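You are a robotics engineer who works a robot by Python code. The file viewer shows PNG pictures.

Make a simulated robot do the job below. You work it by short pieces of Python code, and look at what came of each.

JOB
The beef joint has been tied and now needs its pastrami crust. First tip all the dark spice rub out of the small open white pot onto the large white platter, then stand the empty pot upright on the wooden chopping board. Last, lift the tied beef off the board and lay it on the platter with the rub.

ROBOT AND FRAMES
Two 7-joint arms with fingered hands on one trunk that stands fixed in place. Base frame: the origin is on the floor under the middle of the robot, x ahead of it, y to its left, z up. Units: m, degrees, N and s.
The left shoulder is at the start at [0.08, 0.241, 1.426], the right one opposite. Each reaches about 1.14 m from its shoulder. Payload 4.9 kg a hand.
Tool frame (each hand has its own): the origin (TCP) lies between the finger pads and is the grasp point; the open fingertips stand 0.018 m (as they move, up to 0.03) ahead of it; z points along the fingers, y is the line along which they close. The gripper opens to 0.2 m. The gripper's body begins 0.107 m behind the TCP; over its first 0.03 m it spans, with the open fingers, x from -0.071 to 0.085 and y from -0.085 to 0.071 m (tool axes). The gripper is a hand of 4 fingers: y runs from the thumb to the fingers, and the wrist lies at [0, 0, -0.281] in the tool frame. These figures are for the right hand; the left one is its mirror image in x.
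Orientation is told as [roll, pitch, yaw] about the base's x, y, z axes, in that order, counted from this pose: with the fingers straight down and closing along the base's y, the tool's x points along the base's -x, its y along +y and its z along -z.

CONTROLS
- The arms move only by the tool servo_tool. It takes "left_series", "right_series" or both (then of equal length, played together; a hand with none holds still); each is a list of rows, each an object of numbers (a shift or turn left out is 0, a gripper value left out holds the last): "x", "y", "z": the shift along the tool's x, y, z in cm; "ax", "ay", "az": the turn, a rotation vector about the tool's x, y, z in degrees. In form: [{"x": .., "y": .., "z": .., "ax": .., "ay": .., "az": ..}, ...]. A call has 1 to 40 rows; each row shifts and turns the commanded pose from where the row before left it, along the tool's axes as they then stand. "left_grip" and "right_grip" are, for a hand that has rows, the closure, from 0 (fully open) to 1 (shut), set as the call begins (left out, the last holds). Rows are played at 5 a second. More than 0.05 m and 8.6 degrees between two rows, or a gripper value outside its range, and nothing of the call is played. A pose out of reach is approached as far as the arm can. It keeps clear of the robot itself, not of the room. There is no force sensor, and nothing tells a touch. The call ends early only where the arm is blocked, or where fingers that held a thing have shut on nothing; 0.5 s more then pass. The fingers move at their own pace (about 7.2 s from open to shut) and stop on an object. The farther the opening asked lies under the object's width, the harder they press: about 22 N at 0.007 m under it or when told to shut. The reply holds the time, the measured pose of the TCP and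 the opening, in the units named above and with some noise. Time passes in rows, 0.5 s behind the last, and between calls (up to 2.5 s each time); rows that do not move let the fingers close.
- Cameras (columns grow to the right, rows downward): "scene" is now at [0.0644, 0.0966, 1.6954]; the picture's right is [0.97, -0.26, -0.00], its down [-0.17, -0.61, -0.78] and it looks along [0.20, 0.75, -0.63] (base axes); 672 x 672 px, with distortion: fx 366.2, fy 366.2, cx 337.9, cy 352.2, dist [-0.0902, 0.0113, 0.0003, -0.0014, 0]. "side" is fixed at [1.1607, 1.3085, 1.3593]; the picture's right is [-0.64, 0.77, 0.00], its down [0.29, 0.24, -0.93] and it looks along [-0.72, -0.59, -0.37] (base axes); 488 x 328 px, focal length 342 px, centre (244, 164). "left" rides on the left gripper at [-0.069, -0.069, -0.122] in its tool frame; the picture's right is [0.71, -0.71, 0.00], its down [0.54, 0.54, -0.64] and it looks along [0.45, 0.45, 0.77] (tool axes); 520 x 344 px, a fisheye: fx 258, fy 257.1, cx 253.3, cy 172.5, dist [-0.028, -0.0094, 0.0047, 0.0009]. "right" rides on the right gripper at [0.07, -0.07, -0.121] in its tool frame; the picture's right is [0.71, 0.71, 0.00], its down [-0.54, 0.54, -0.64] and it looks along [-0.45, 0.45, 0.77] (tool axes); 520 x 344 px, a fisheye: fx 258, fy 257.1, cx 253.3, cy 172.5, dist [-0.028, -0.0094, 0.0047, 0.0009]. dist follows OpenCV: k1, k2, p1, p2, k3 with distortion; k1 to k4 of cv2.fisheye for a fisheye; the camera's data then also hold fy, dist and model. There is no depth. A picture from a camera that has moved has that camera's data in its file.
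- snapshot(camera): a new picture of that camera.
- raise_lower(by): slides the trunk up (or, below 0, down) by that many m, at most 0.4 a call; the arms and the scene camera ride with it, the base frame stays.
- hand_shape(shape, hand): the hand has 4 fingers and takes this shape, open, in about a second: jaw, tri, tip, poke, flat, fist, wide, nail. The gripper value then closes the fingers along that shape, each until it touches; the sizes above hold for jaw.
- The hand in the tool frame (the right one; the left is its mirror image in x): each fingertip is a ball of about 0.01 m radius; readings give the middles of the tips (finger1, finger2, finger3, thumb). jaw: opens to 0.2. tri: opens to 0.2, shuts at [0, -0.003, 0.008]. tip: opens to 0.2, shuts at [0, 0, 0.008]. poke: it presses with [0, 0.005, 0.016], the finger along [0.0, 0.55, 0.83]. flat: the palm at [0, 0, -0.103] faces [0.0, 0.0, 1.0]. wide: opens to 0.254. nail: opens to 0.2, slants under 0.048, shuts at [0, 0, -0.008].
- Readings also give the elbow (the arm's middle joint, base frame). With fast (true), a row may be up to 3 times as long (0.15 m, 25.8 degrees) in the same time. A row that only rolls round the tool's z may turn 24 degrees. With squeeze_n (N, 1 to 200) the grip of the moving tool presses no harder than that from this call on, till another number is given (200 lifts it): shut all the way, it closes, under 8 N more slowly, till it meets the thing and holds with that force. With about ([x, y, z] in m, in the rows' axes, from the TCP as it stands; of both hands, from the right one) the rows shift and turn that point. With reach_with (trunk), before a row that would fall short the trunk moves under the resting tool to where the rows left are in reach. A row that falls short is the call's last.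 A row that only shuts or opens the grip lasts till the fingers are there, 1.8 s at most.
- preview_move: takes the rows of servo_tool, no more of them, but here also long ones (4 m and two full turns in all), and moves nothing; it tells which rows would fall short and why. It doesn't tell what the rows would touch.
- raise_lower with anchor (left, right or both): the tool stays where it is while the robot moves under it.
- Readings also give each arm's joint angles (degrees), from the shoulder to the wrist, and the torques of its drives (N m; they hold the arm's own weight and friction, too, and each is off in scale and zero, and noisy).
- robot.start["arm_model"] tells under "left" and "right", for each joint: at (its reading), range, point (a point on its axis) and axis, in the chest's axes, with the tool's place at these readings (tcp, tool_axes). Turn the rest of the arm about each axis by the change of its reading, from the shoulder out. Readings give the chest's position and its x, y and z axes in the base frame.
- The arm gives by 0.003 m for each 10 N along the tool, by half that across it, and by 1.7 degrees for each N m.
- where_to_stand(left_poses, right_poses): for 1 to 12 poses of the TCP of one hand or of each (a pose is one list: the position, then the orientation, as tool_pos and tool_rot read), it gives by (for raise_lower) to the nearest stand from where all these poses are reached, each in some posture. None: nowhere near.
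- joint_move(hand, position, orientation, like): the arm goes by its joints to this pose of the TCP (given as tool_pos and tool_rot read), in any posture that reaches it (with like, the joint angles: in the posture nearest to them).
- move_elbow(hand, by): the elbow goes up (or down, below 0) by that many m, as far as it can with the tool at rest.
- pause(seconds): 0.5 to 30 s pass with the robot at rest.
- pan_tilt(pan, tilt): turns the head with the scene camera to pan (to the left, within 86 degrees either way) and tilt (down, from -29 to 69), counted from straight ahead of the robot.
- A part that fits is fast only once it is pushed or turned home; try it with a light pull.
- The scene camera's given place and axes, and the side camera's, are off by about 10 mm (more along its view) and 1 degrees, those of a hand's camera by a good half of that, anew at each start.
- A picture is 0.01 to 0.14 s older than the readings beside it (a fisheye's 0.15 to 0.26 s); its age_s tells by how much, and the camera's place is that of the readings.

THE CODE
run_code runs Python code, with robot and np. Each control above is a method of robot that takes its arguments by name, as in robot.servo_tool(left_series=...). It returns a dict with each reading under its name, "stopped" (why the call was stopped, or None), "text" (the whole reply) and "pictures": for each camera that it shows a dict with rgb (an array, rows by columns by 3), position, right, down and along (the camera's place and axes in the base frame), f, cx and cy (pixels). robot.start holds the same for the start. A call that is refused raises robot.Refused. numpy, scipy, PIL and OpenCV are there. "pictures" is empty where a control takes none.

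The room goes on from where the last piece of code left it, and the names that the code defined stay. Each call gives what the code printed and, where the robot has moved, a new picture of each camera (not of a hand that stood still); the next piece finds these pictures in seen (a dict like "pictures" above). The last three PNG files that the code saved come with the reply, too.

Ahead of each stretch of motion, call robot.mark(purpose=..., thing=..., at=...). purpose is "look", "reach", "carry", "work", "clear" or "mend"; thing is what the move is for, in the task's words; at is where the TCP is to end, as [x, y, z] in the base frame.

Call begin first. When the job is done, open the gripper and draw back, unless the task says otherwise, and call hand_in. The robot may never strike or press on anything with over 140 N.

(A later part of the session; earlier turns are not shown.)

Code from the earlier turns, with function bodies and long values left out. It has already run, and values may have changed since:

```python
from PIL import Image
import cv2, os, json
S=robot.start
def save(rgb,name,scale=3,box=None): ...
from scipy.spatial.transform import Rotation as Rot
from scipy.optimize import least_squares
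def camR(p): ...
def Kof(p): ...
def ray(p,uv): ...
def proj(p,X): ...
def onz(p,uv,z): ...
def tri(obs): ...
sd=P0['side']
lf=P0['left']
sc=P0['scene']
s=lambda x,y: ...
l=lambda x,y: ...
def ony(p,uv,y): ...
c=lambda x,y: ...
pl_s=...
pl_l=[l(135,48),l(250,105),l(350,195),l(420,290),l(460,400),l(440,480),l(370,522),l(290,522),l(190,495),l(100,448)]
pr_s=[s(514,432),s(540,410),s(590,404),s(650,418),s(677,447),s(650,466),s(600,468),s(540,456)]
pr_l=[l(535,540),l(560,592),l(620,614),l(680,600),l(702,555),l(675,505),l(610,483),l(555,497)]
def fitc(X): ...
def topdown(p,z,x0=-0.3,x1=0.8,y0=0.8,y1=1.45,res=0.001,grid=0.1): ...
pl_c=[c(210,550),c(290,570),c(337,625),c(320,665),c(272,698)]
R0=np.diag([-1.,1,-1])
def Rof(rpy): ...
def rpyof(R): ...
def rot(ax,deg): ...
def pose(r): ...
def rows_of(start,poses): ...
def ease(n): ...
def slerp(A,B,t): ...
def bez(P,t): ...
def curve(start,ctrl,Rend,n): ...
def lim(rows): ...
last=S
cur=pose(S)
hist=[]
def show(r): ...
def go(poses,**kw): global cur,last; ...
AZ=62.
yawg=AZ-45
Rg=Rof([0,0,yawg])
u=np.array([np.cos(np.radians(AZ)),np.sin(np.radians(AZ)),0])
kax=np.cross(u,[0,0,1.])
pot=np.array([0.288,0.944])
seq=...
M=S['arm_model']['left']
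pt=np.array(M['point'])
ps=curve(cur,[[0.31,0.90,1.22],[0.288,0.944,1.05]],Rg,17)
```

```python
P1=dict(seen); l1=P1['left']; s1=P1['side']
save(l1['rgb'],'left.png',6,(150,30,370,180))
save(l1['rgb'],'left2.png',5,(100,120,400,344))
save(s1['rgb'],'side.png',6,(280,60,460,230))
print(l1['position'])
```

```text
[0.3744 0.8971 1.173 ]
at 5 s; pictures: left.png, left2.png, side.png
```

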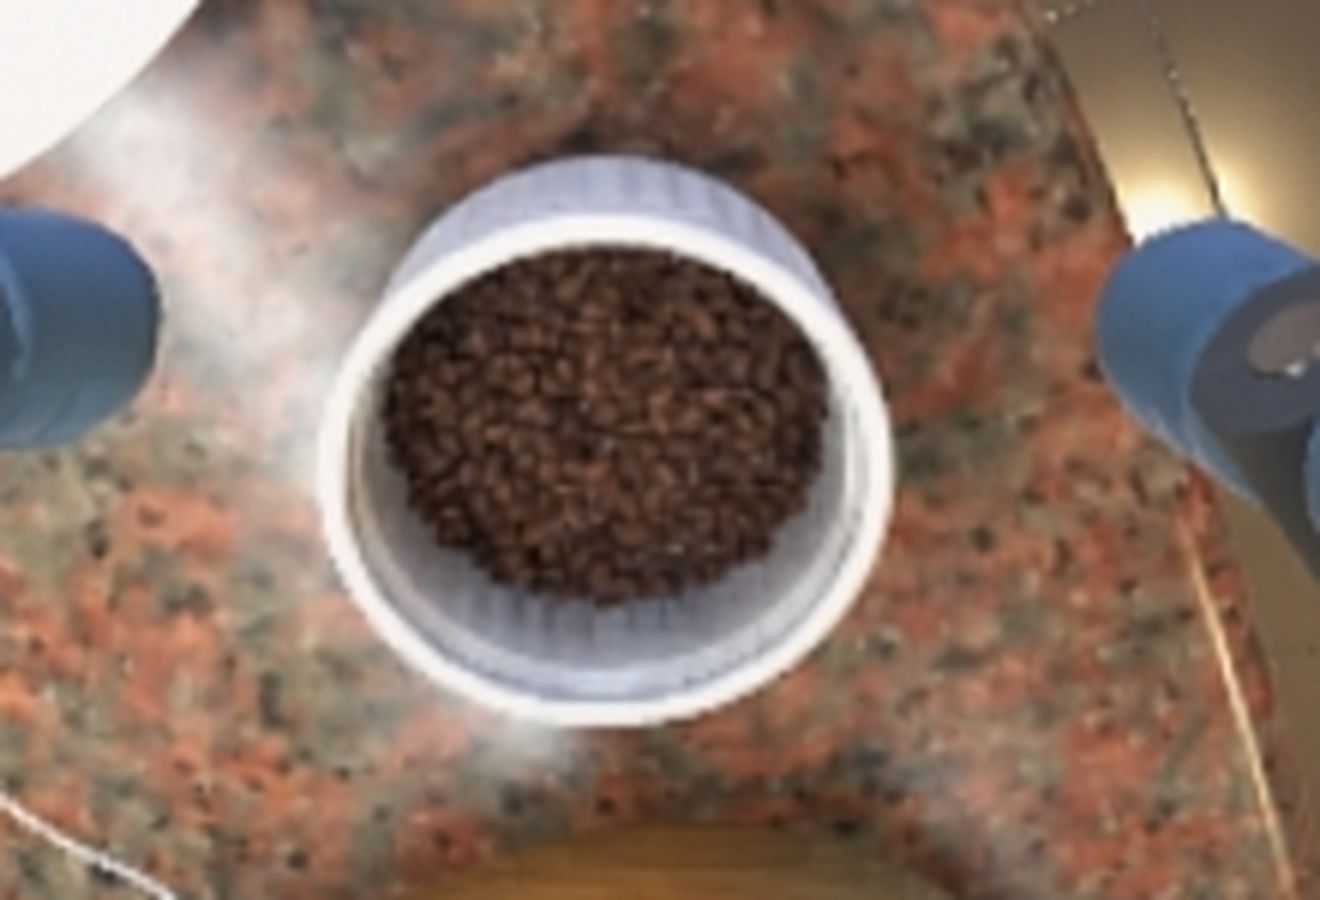

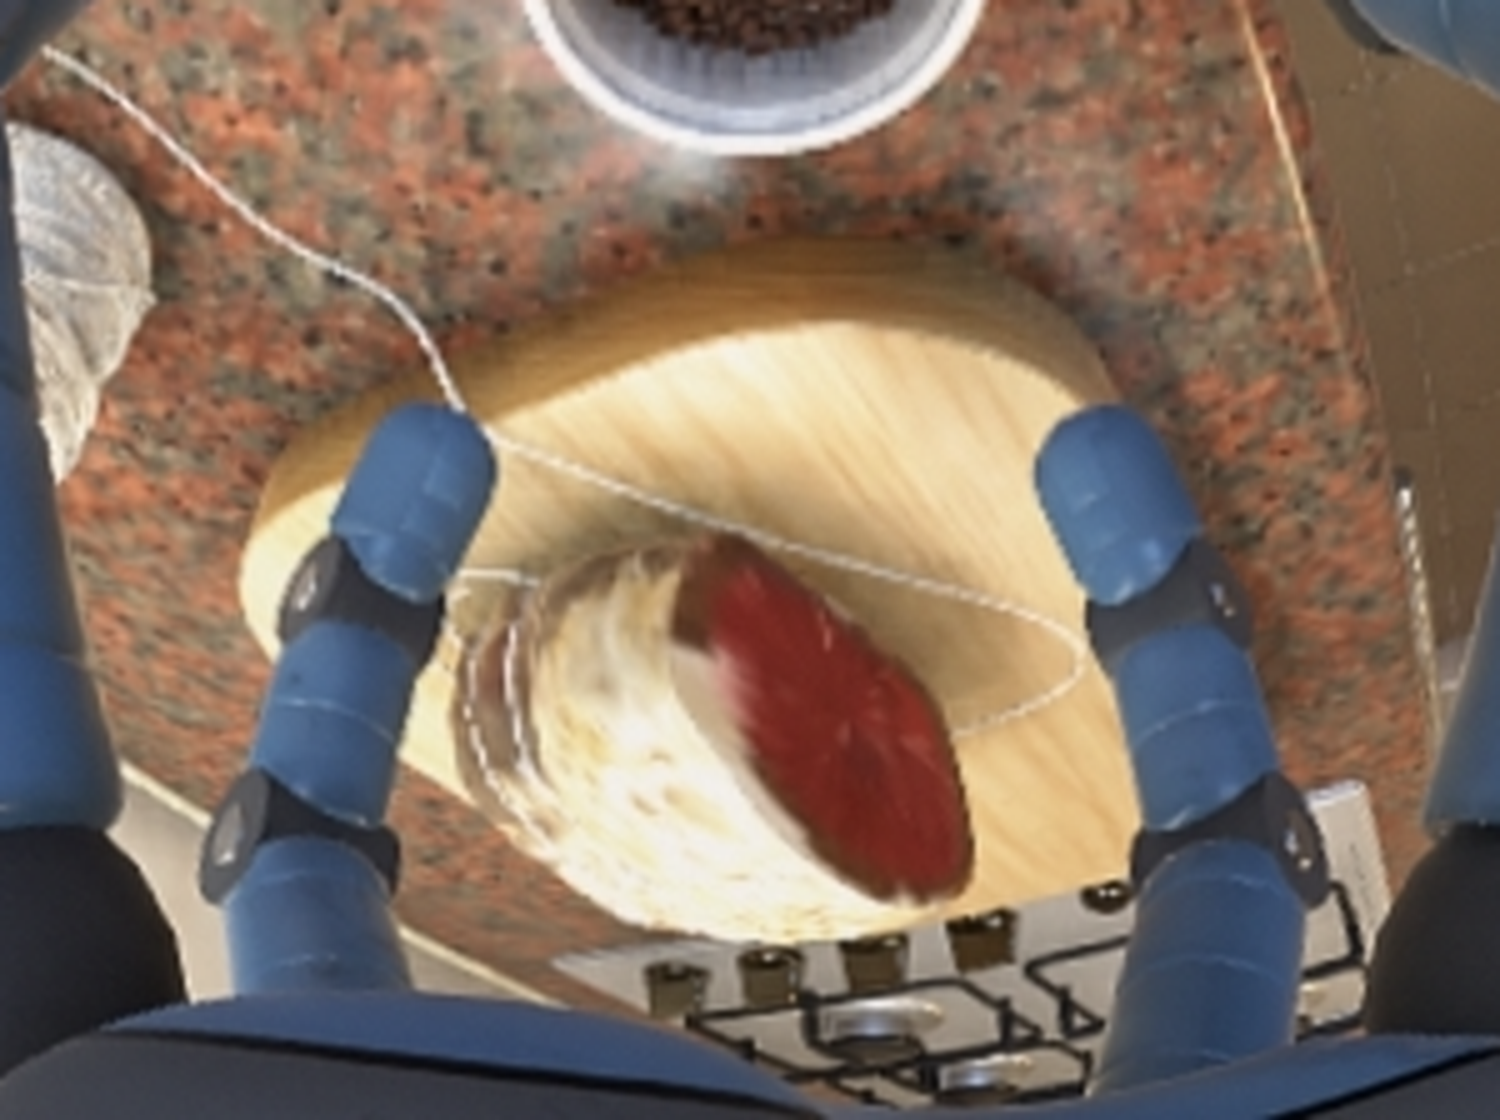

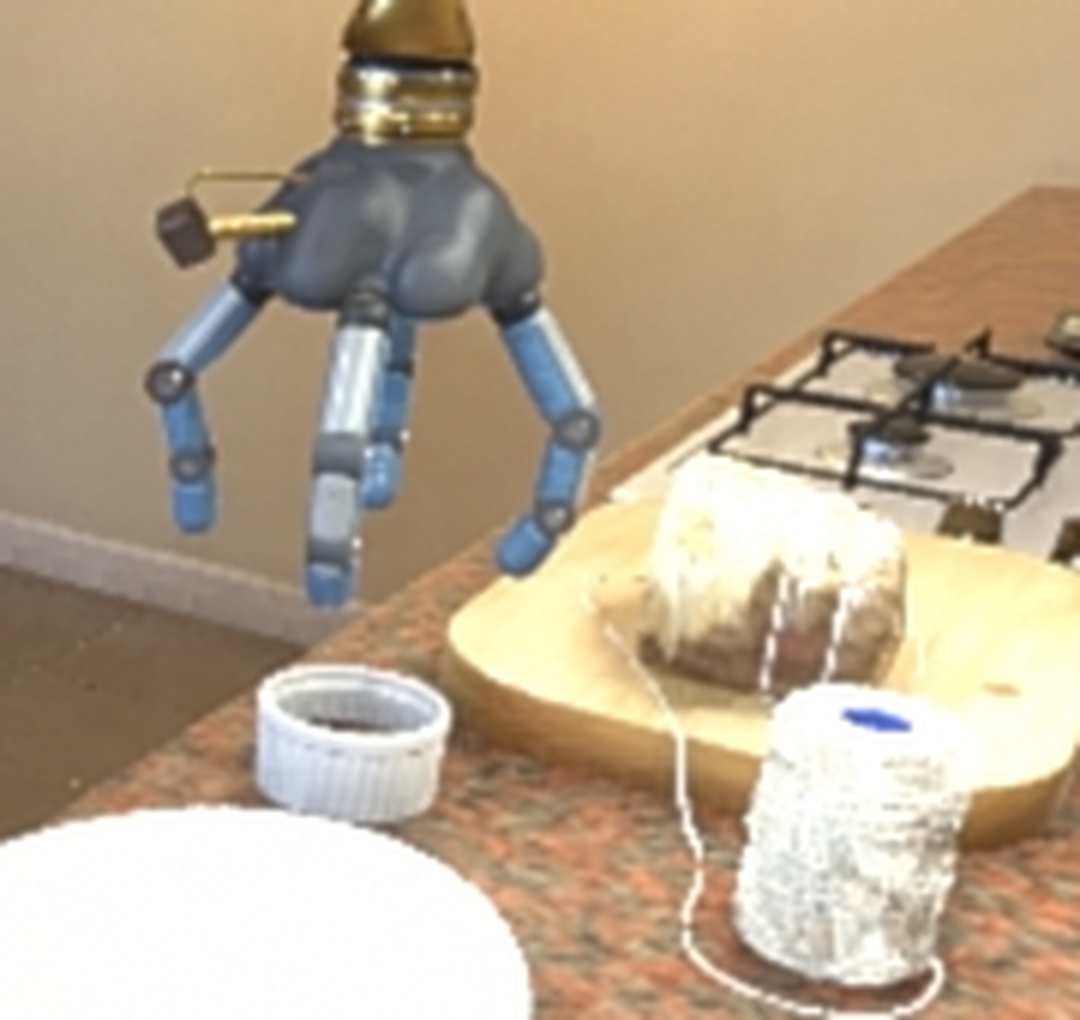

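```python
a=lambda x,y:(150+x/6-.5,30+y/6-.5); b=lambda x,y:(100+x/5-.5,120+y/5-.5); e=lambda x,y:(280+x/6-.5,60+y/6-.5)
def tips(r): p,R=pose(r); return p+np.array(r['left_fingertips'])@R.T
T=tips(last)
print('pred left',proj(l1,T).tolist()); print('obs far tips',b(435,465),b(1100,465))
print('pred side',((proj(s1,T)+.5-[280,60])*6).tolist())
pr1=[a(318,460),a(345,355),a(440,265),a(600,211),a(760,255),a(865,355),a(895,470),a(860,590),a(760,690),a(610,727),a(460,690),a(355,590)]
for z in [0.945,0.95,0.955,0.96,0.965]:
    print(z,fitc(onz(l1,pr1,z)),fitc(onz(lf,pr_l,z))[:2],fitc(onz(sd,pr_s,z))[:2])
for z in [0.9,0.905,0.91,0.915]: print(z,onz(l1,a(610,154),z))
for z in [0.92,0.93,0.94]: print('rub',z,onz(l1,a(605,603),z))
im=cv2.resize(l1['rgb'],None,fx=3,fy=3,interpolation=cv2.INTER_CUBIC)
for t in T:
    d=t-l1['position'];d/=np.linalg.norm(d);e1=np.cross(d,[1,0,0]);e1/=np.linalg.norm(e1);e2=np.cross(d,e1)
    q=(proj(l1,[t+0.01*(np.cos(x)*e1+np.sin(x)*e2) for x in np.linspace(0,6.28,30)])+.5)*3
    cv2.polylines(im,[q.astype(np.int32)],True,(255,255,0),1)
Image.fromarray(im).save('left.png')
```

```text
pred left [[158.5427374698076, 86.15592667253455], [186.1956546996041, 212.41758618652867], [319.0321169209411, 212.1379919802105], [348.45992327585407, 86.17871095400778]]
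obs far tips (186.5, 212.5) (319.5, 212.5)
pred side [[350.72993441671497, 582.852420630531], [538.172520918723, 552.5874162907082], [393.33103728565334, 487.5024856304473], [217.05772641073952, 510.74156210682645]]
0.945 (array([0.2755, 0.9519]), np.float64(0.0475), np.float64(0.0004)) (array([0.2794, 0.9574]), np.float64(0.0471)) (array([0.262 , 0.9317]), np.float64(0.0477))
0.95 (array([0.2777, 0.9507]), np.float64(0.0465), np.float64(0.0004)) (array([0.2819, 0.9531]), np.float64(0.0466)) (array([0.2729, 0.9363]), np.float64(0.0471))
0.955 (array([0.2799, 0.9495]), np.float64(0.0454), np.float64(0.0004)) (array([0.2843, 0.9487]), np.float64(0.0461)) (array([0.2837, 0.9408]), np.float64(0.0465))
0.96 (array([0.282 , 0.9483]), np.float64(0.0444), np.float64(0.0004)) (array([0.2867, 0.9443]), np.float64(0.0456)) (array([0.2946, 0.9453]), np.float64(0.0459))
0.965 (array([0.2842, 0.9471]), np.float64(0.0434), np.float64(0.0003)) (array([0.2892, 0.94  ]), np.float64(0.0451)) (array([0.3054, 0.9499]), np.float64(0.0454))
0.9 [0.3161 0.9298 0.9   ]
0.905 [0.3172 0.9292 0.905 ]
0.91 [0.3182 0.9286 0.91  ]
0.915 [0.3193 0.928  0.915 ]
rub 0.92 [0.2436 0.9696 0.92  ]
rub 0.93 [0.2488 0.9668 0.93  ]
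rub 0.94 [0.2539 0.9639 0.94  ]
at 5 s; pictures: left.png
```

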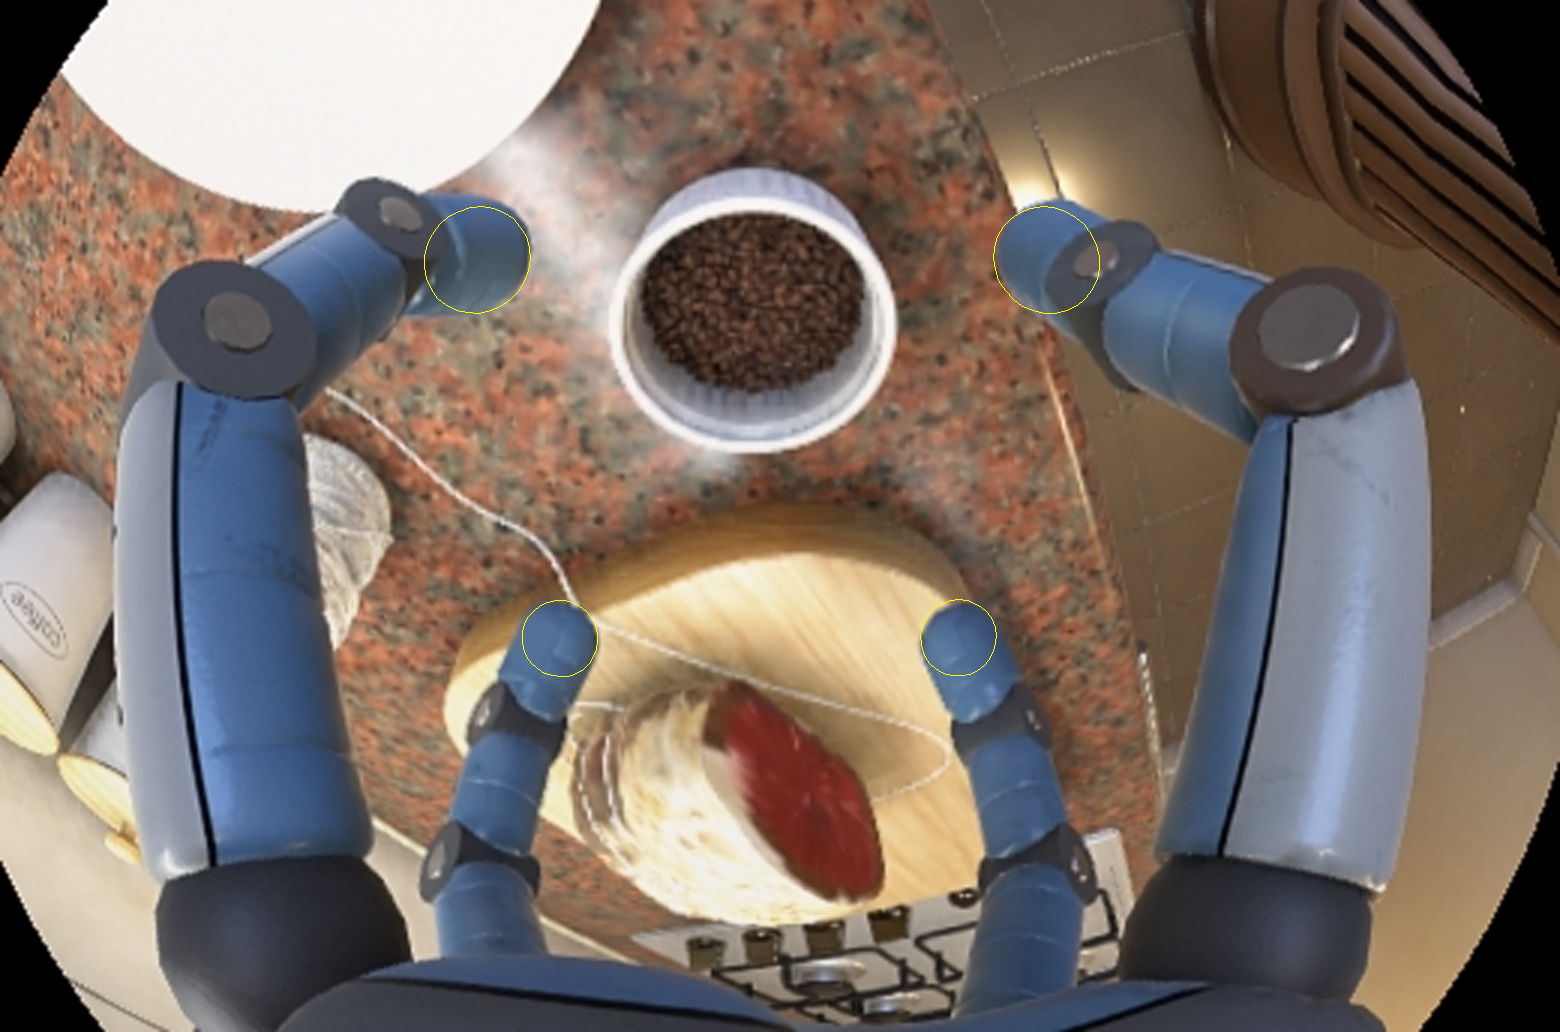

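```python
pot=np.array([0.279,0.950])
robot.mark(purpose='reach',thing='small open white pot',at=[0.279,0.950,0.934])
ps=curve(cur,[[0.279,0.950,1.0],[0.279,0.950,0.97],[0.279,0.950,0.934]],Rg,8)
r=go(ps)
P2=dict(r['pictures'])
r=go([cur]*3,left_grip=1.0,squeeze_n=18)
```

```text
stopped None
clock 6.5
left_tool_pos [0.2768, 0.9487, 0.9355]
left_tool_rot [-0.2, 0.2, 17.1]
left_gripper_width 0.1275
left_fingertips [[-0.0731, 0.0, 0.0082], [-0.0009, 0.073, 0.0081], [0.0723, -0.0001, 0.0083], [0.0002, -0.0734, 0.0075]]
left_joint angles [40.8, 75.1, 96.1, 68.1, -78.2, -79.1, -3.9]
left_joint torques [-1.85, 38.19, -13.27, 0.38, 0.44, -0.01, 0.02]
left_elbow [0.3795, 0.5553, 1.3071]
chest position [0.0062, 0.0043, 1.4263]
stopped None
clock 9.3
left_tool_pos [0.2767, 0.9488, 0.9353]
left_tool_rot [-0.1, 0.1, 17.1]
left_gripper_width 0.0802
left_fingertips [[-0.0514, 0.0004, 0.0075], [0.0003, 0.0499, 0.0083], [0.0463, 0.0003, 0.0081], [0.0003, -0.0494, 0.0079]]
left_joint angles [40.8, 75.2, 96.2, 68.3, -78.1, -79.0, -4.0]
left_joint torques [-1.83, 39.04, -14.02, 0.21, 0.33, -0.14, -0.01]
left_elbow [0.3795, 0.5553, 1.3071]
chest position [0.0061, 0.0045, 1.4262]
at 9 s; pictures: scene, left, side
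```

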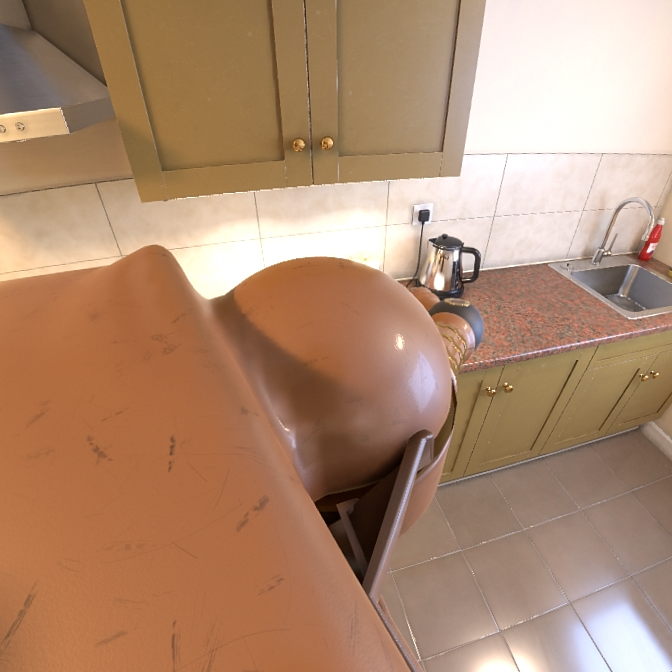

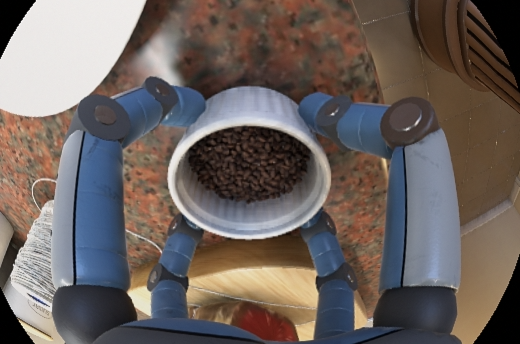

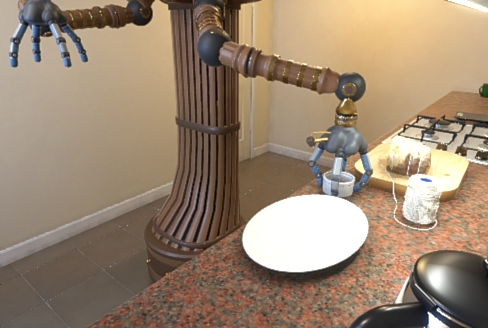

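```python
P3=dict(seen); l3=P3['left']; rg=last; pg,Rgm=pose(last)
def white_contour(p,seed,thr=215):
    m=(p['rgb'].min(2)>thr).astype(np.uint8); m=cv2.morphologyEx(m,cv2.MORPH_OPEN,np.ones((3,3)))
    n,lab=cv2.connectedComponents(m); m=(lab==lab[seed[1],seed[0]]).astype(np.uint8)
    return max(cv2.findContours(m,cv2.RETR_EXTERNAL,cv2.CHAIN_APPROX_NONE)[0],key=len).reshape(-1,2)
print(l3['rgb'][60,70],l1['rgb'][30,100])
c3=white_contour(l3,(70,60),185); c3=c3[(c3[:,1]>5)&(c3[:,0]+c3[:,1]>125)]
c1=white_contour(l1,(100,30),215); c1=c1[(c1[:,1]>5)&(c1[:,0]+c1[:,1]>65)&((c1[:,0]<108)|(c1[:,0]>140))]
cs=white_contour(sd,(305,235),225); cs=cs[~((cs[:,0]>320)&(cs[:,1]<200))]
def ell(X,q):
    d=(X[:,:2]-q[:2])@rot([0,0,1],q[4])[:2,:2]; return (np.hypot(d[:,0]/q[2],d[:,1]/q[3])-1)*0.15
def res(q): return np.r_[ell(onz(l3,c3[::6],q[5]),q),ell(onz(l1,c1[::6],q[5]),q),ell(onz(lf,pl_l,q[5]),q),ell(onz(sd,cs[::10],q[5])+[q[6],q[7],0],q),q[6]*.3,q[7]*.3]
f=least_squares(res,[.565,.995,.175,.125,0,.94,0,0]); PL=f.x; print(PL,np.std(f.fun))
# knuckles in the tool frame
def toolray(p,uv,r): pp,R=pose(r); return R.T@(p['position']-pp),R.T@ray(p,uv)
for uv,ax in [((406,118),0),((334,111),0),((106,117),1),((160,92),1)]:
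    o,d=toolray(l3,uv,rg); print(o+d*(-0.012-o[ax])/d[ax])
pr3=[(168,178),(182,140),(215,118),(252,112),(290,120),(320,145),(331,180),(318,214),(290,232),(250,239),(205,230),(178,208)]
for z in [0.945,0.95,0.955]: print(z,fitc(onz(l3,pr3,z)))
save(l3['rgb'],'left.png',3); save(P3['side']['rgb'],'side.png',6,(280,100,440,230))
```

```text
[236 234 233] [246 243 242]
[ 0.5466  0.9957  0.178   0.1221 -1.0151  0.9398 -0.0062  0.0034] 0.004626713787762561
[-0.012  -0.082  -0.0557]
[-0.012  -0.0608 -0.024 ]
[-0.0816 -0.012  -0.0545]
[-0.0715 -0.012  -0.0188]
0.945 (array([0.2695, 0.956 ]), np.float64(0.0516), np.float64(0.0008))
0.95 (array([0.2737, 0.9536]), np.float64(0.0493), np.float64(0.0008))
0.955 (array([0.278 , 0.9513]), np.float64(0.047), np.float64(0.0008))
at 9 s; pictures: left.png, side.png
```

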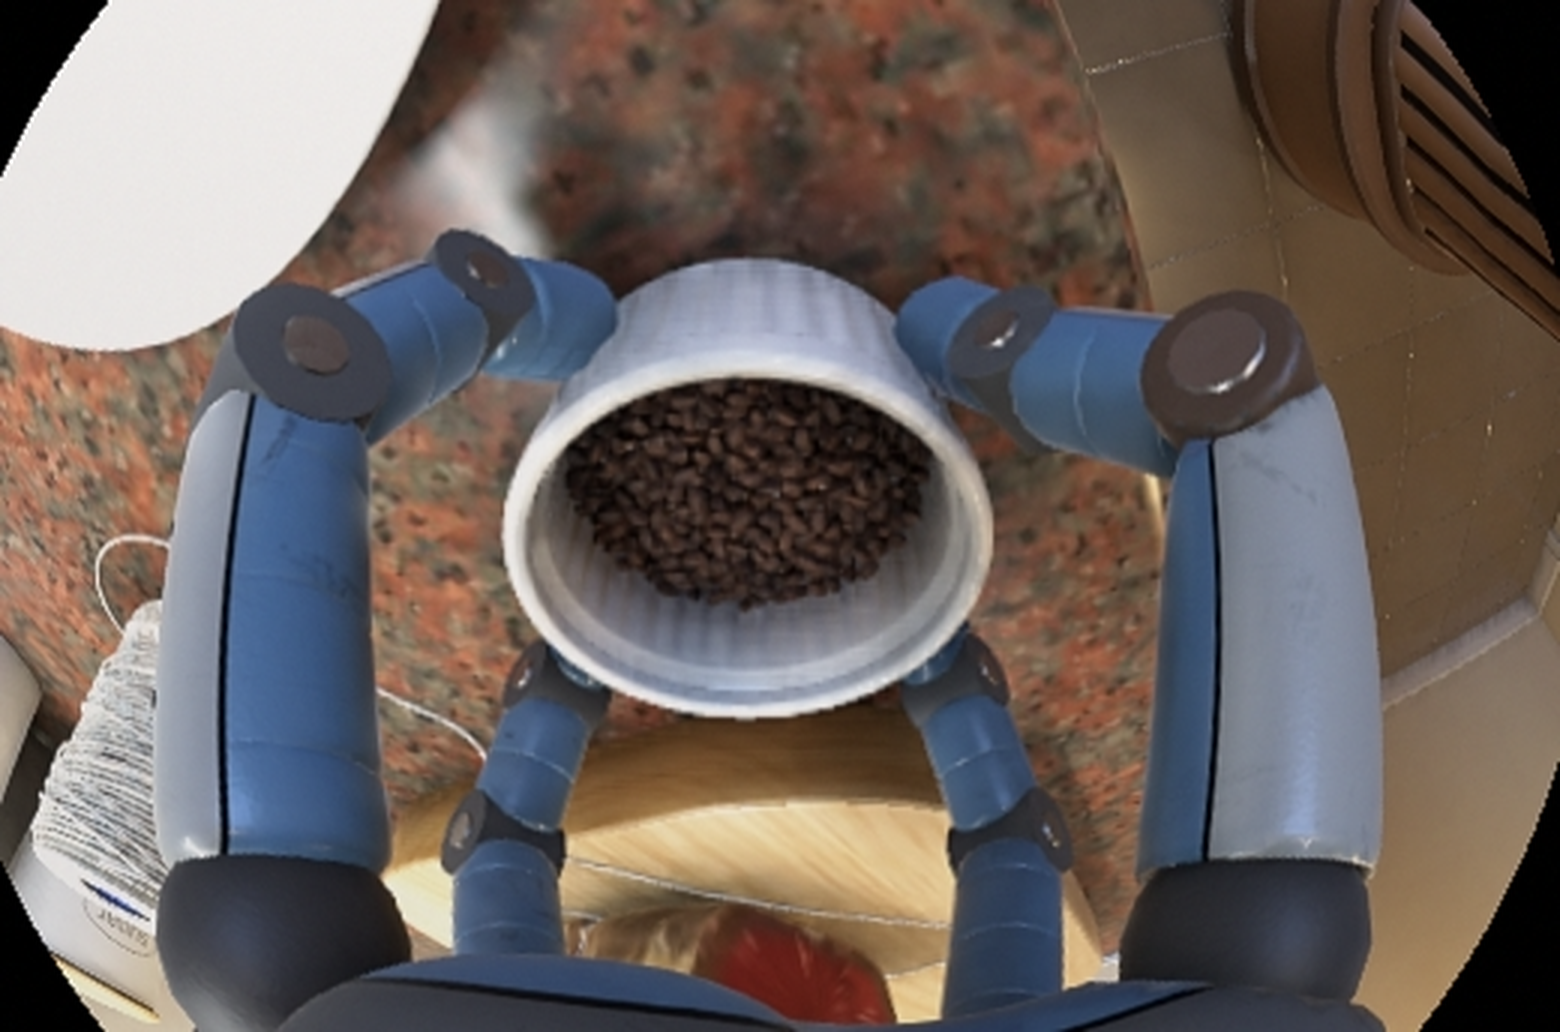

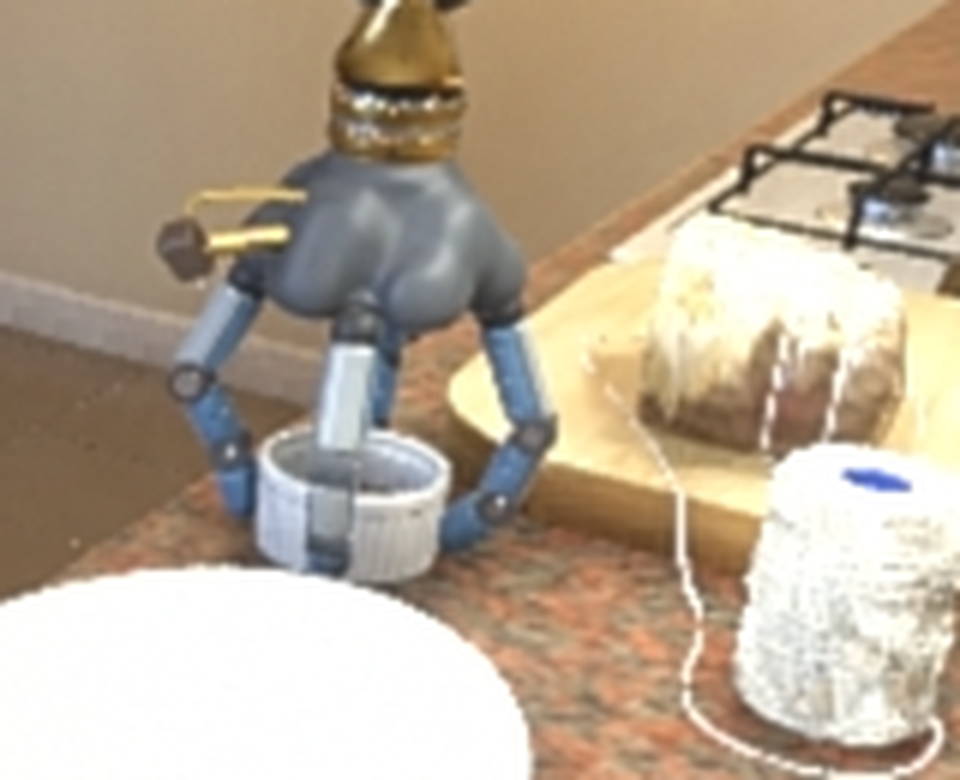

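```python
from scipy.interpolate import PchipInterpolator as PC
pd=Rg.T@(-u); lipT=pd*0.046+np.array([0,0,-0.02]); print(pd)
def lp(lip,t): R=rot(kax,t)@Rg; return np.array(lip)-R@lipT,R
sph=[]
for d in [(1,0),(-1,0),(0,1),(0,-1)]:
    for rr,z,ra in [(0.05,.008,.011),(.072,-.02,.012),(.083,-.055,.015),(.072,-.083,.014),(.06,-.11,.016)]: sph.append([d[0]*rr,d[1]*rr,z,ra])
for x in np.linspace(0,6.28,17)[:-1]:
    sph.append([.05*np.cos(x),.05*np.sin(x),-.125,.025]); sph.append([.04*np.cos(x),.04*np.sin(x),.031,.003]); sph.append([.044*np.cos(x),.044*np.sin(x),-.018,.003])
sph+=[[0,0,-.19,.036],[-.069,-.069,-.122,.02]]; sph=np.array(sph)
def low(ps_): p,R=ps_; X=p+sph[:,:3]@R.T; return (X[:,2]-sph[:,3]).min()
sh=np.array([0.08,0.243,1.426])
def wr(ps_): return ps_[0]-0.281*ps_[1][:,2]
pe,Re=lp([0.535,0.985,0.995],32)
ps=[]
for t in ease(18):
    p=bez([cur[0],[0.279,0.95,1.02],[0.279,0.95,1.04],[0.47,0.99,1.02],pe],t)
    ps.append((p,rot(kax,32*max(0,(t-0.45)/0.55)**1.5)@Rg))
for q in ps: print(q[0],round(low(q),3),round(np.linalg.norm(wr(q)-sh),3))
print(lim(rows_of(cur,ps)))
pv=robot.preview_move(left_series=rows_of(cur,ps))['text']; print(pv)
if pv.startswith('every row'):
    robot.mark(purpose='carry',thing='small open white pot of spice rub',at=pe.tolist())
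    r=go(ps)
```

```text
[ 0.7071 -0.7071  0.    ]
[0.279 0.95  0.937] 0.903 0.763
[0.279  0.95   0.9453] 0.911 0.761
[0.2793 0.9501 0.9574] 0.923 0.758
[0.2804 0.9503 0.9713] 0.937 0.755
[0.2835 0.951  0.9855] 0.952 0.754
[0.2901 0.9524 0.9985] 0.964 0.754
[0.3018 0.955  1.009 ] 0.975 0.758
[0.3197 0.9591 1.0166] 0.983 0.766
[0.3442 0.9649 1.021 ] 0.986 0.774
[0.3744 0.9723 1.0225] 0.986 0.778
[0.4084 0.981  1.0215] 0.982 0.78
[0.4436 0.9906 1.0187] 0.977 0.783
[0.477  1.0003 1.0151] 0.971 0.786
[0.5061 1.0094 1.0112] 0.965 0.788
[0.5292 1.0173 1.0076] 0.959 0.791
[0.5455 1.0235 1.0048] 0.955 0.792
[0.5551 1.0274 1.003 ] 0.953 0.793
[0.5583 1.0288 1.0024] 0.952 0.793
(np.float64(3.6553437392742403), np.float64(4.744766566143379))
every row is in reach
left fingertips at the last pose, as now bent (base frame): [[0.606, 1.041, 1.017], [0.542, 1.074, 1.016], [0.517, 1.022, 0.98], [0.576, 0.989, 0.979]]
stopped None
clock 13.9
left_tool_pos [0.557, 1.0289, 1.0056]
left_tool_rot [23.6, -22.0, 12.1]
left_gripper_width 0.0803
left_fingertips [[-0.0514, 0.0004, 0.0075], [0.0003, 0.0499, 0.0083], [0.0457, 0.0002, 0.0067], [0.0003, -0.0494, 0.0079]]
left_joint angles [28.9, 77.5, 94.5, 60.3, -62.2, -52.7, 8.5]
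left_joint torques [-2.03, 42.62, -13.86, 0.12, 1.15, 0.93, 0.0]
left_elbow [0.4438, 0.4901, 1.3279]
chest position [0.009, 0.0046, 1.425]
at 14 s; pictures: scene, left, side
```

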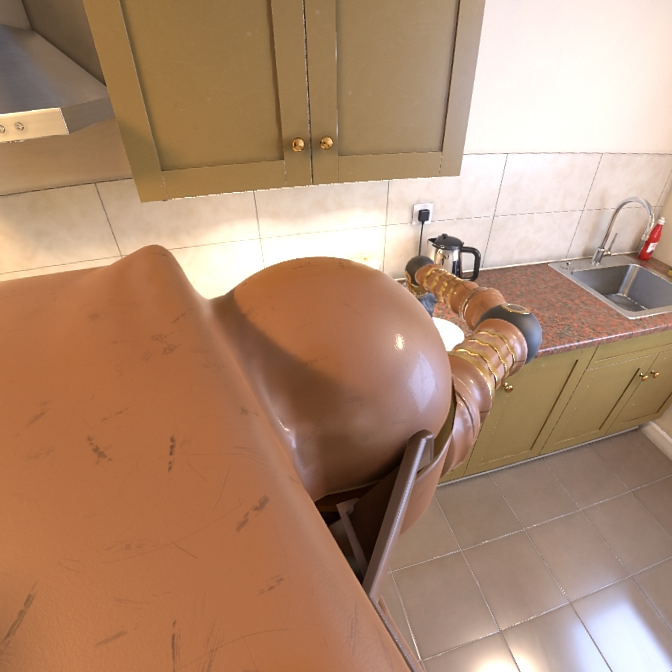

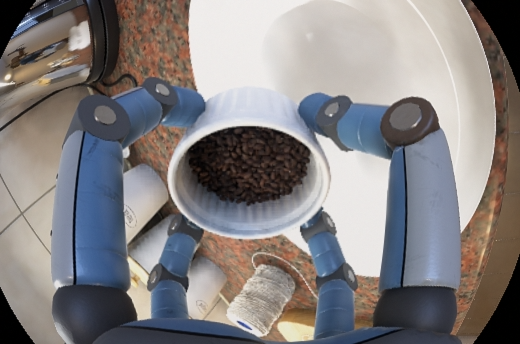

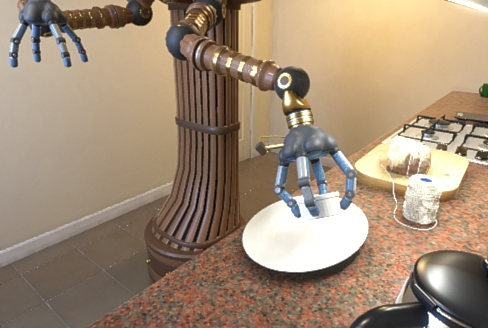

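```python
P4=dict(seen); l4=P4['left']
pl4=[(189,10),(190,50),(195,85),(470,15),(488,62),(496,115),(491,170),(472,220),(375,277),(355,275),(300,247)]
for z in [0.925,0.93,0.935,0.94,0.945]:
    X=np.vstack([onz(l4,pl4,z),onz(l3,c3[::25],z)]); f=least_squares(lambda q:ell(X,q),PL[:5],loss='soft_l1',f_scale=.002); print(z,f.x,np.median(abs(f.fun)),onz(l4,pl4,z)[:,1].min(),onz(l4,pl4,z)[:,1].max())
def res(q): return np.r_[ell(onz(l3,c3[::12],q[5]),q),ell(onz(l1,c1[::12],q[5]),q),ell(onz(lf,pl_l,q[5]),q),2*ell(onz(l4,pl4,q[5]),q),ell(onz(sd,cs[::15],q[5])+[q[6],q[7],0],q),q[6]*.3,q[7]*.3]
f=least_squares(res,PL,loss='soft_l1',f_scale=.002); PL=f.x; print(PL,np.median(abs(f.fun)))
save(l4['rgb'],'left.png',3); save(P4['side']['rgb'],'side.png',6,(230,130,400,290))
```

```text
0.925 [ 0.549   1.0058  0.1786  0.1374 -1.6643] 0.0019062908133465923 0.8690563489806746 1.1304375831055873
0.93 [ 0.5483  1.0034  0.1776  0.1336 -1.345 ] 0.001487894292827091 0.8705523350207 1.1247645830204094
0.935 [ 0.5478  1.0009  0.177   0.1295 -0.9683] 0.0011373673547783096 0.8720483210607254 1.1190915829352315
0.94 [ 0.548   0.9981  0.1768  0.125  -0.4039] 0.0005830964267045352 0.8735443071007507 1.1134185828500536
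0.945 [ 0.5485  0.9953  0.1762  0.1205 -0.1466] 0.0006582456656825607 0.8750402931407761 1.1077455827648757
[ 0.5484  0.9961  0.1769  0.1224 -0.0459  0.9419 -0.0061  0.0022] 0.0009429485516569969
at 14 s; pictures: left.png, side.png
```

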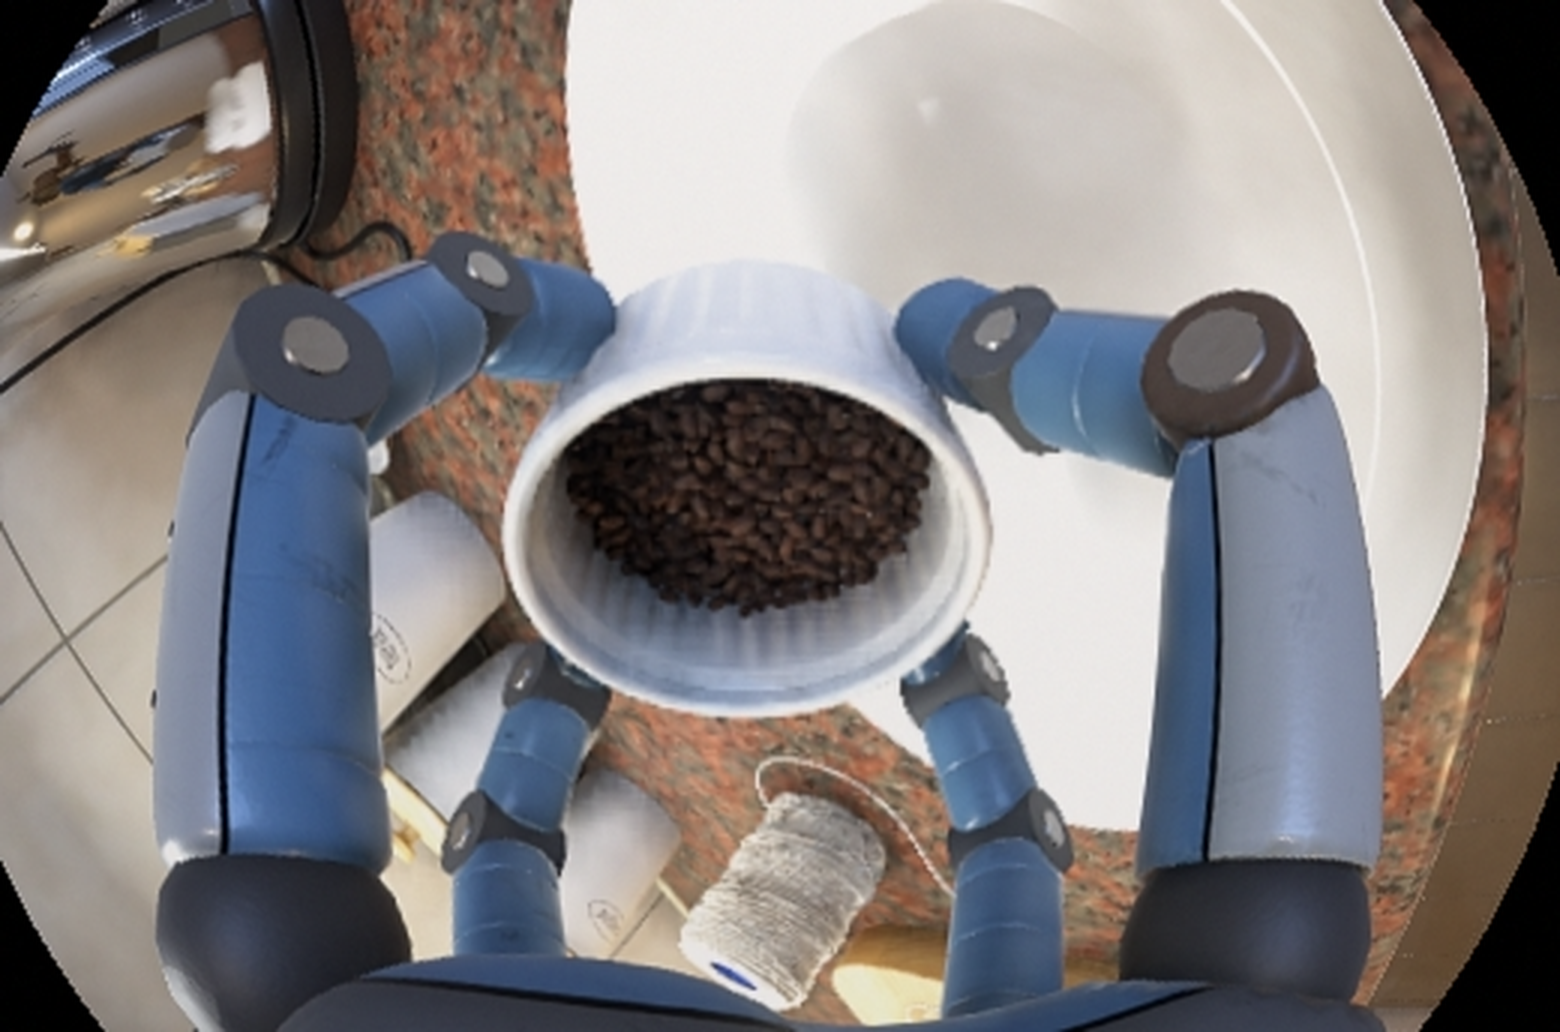

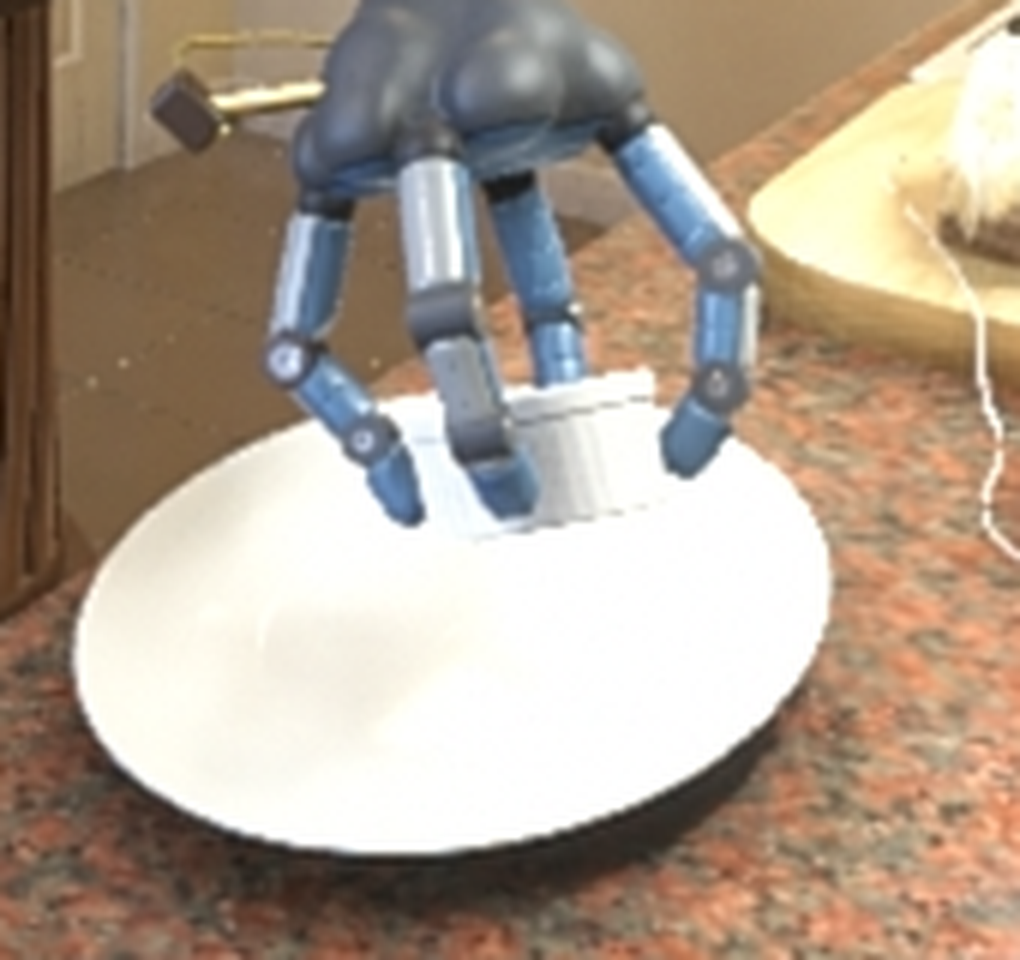

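```python
lipxy=PC([32,45,60,140],[[0.535,0.985],[0.550,1.004],[0.558,1.015],[0.558,1.015]])
def pourpose(t):
    q=lp(np.r_[lipxy(t),1.0],t); floor=np.interp(t,[32,50,75,90,140],[0.952,0.948,0.952,0.956,0.956])
    return q[0]+[0,0,floor-low(q)],q[1]
ts=PC([0,1,3,7,14,24,25],[32,34,43,58,74,93,94])(np.arange(1,26))
ps=[pourpose(t) for t in ts]
for t in [40,60,80,94,105,115,125]: q=pourpose(t); print(t,q[0],q[0]+q[1]@lipT,wr(q))
print(lim(rows_of(cur,ps)))
pv=robot.preview_move(left_series=rows_of(cur,ps+[pourpose(t) for t in [100,110,120,125]]))['text']; print(pv)
if pv.startswith('every row'):
    robot.mark(purpose='work',thing='tip the spice rub onto the large white platter',at=ps[-1][0].tolist())
    r=go(ps)
```

```text
40 [0.5679 1.0405 1.0027] [0.5454 0.998  0.9884] [0.4831 0.881  1.2179]
60 [0.5769 1.0506 1.0027] [0.558  1.015  0.9729] [0.4627 0.8357 1.1432]
80 [0.571  1.0394 1.0166] [0.558  1.015  0.9748] [0.4411 0.7951 1.0654]
94 [0.5659 1.0298 1.0396] [0.558  1.015  0.9923] [0.4343 0.7823 1.02  ]
105 [0.5615 1.0215 1.0616] [0.558 1.015 1.012] [0.4341 0.7819 0.9889]
115 [0.5574 1.0138 1.0791] [0.558 1.015 1.029] [0.4378 0.789  0.9604]
125 [0.5533 1.0062 1.101 ] [0.558  1.015  1.0518] [0.4452 0.8029 0.9398]
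(np.float64(0.7847793411700114), np.float64(4.869228839076617))
every row is in reach
left fingertips at the last pose, as now bent (base frame): [[0.577, 0.974, 1.137], [0.514, 1.009, 1.136], [0.535, 1.041, 1.08], [0.595, 1.011, 1.079]]
stopped None
clock 19.9
left_tool_pos [0.5649, 1.0275, 1.0395]
left_tool_rot [95.7, -44.7, -32.1]
left_gripper_width 0.0803
left_fingertips [[-0.0514, 0.0004, 0.0075], [0.0003, 0.0499, 0.0083], [0.0457, 0.0002, 0.0067], [0.0003, -0.0494, 0.0079]]
left_joint angles [24.7, 33.5, 56.1, 68.9, 83.6, -14.4, -65.4]
left_joint torques [-2.64, 32.11, -7.37, 11.66, 0.91, -0.85, 0.12]
left_elbow [0.308, 0.383, 1.0647]
chest position [0.0069, 0.0048, 1.426]
at 20 s; pictures: scene, left, side
```

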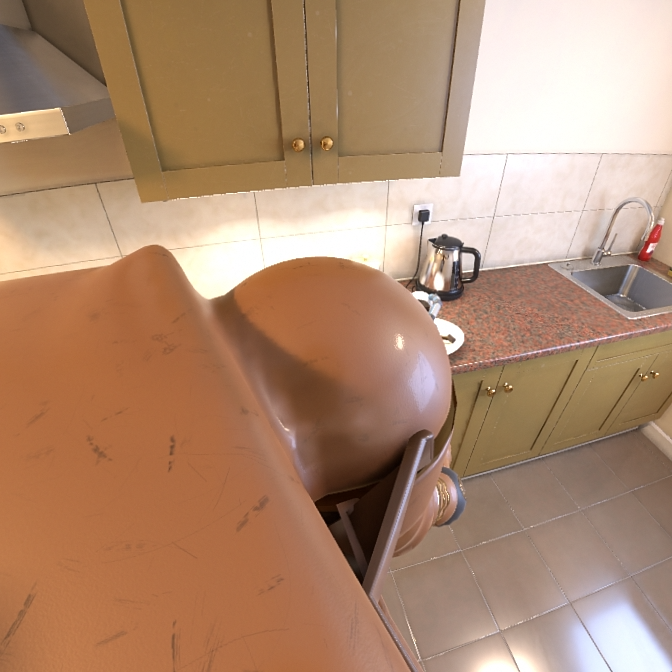

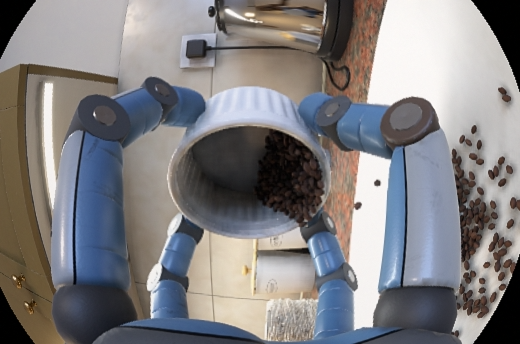

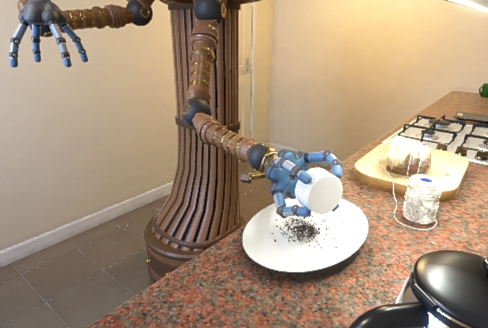

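```python
P5=dict(seen)
save(P5['left']['rgb'],'left.png',4,(160,40,520,344)); save(P5['side']['rgb'],'side.png',6,(220,130,400,290))
print(onz(P5['side'],(301,230),0.91))
```

```text
[0.5362 0.9687 0.91  ]
at 20 s; pictures: left.png, side.png
```

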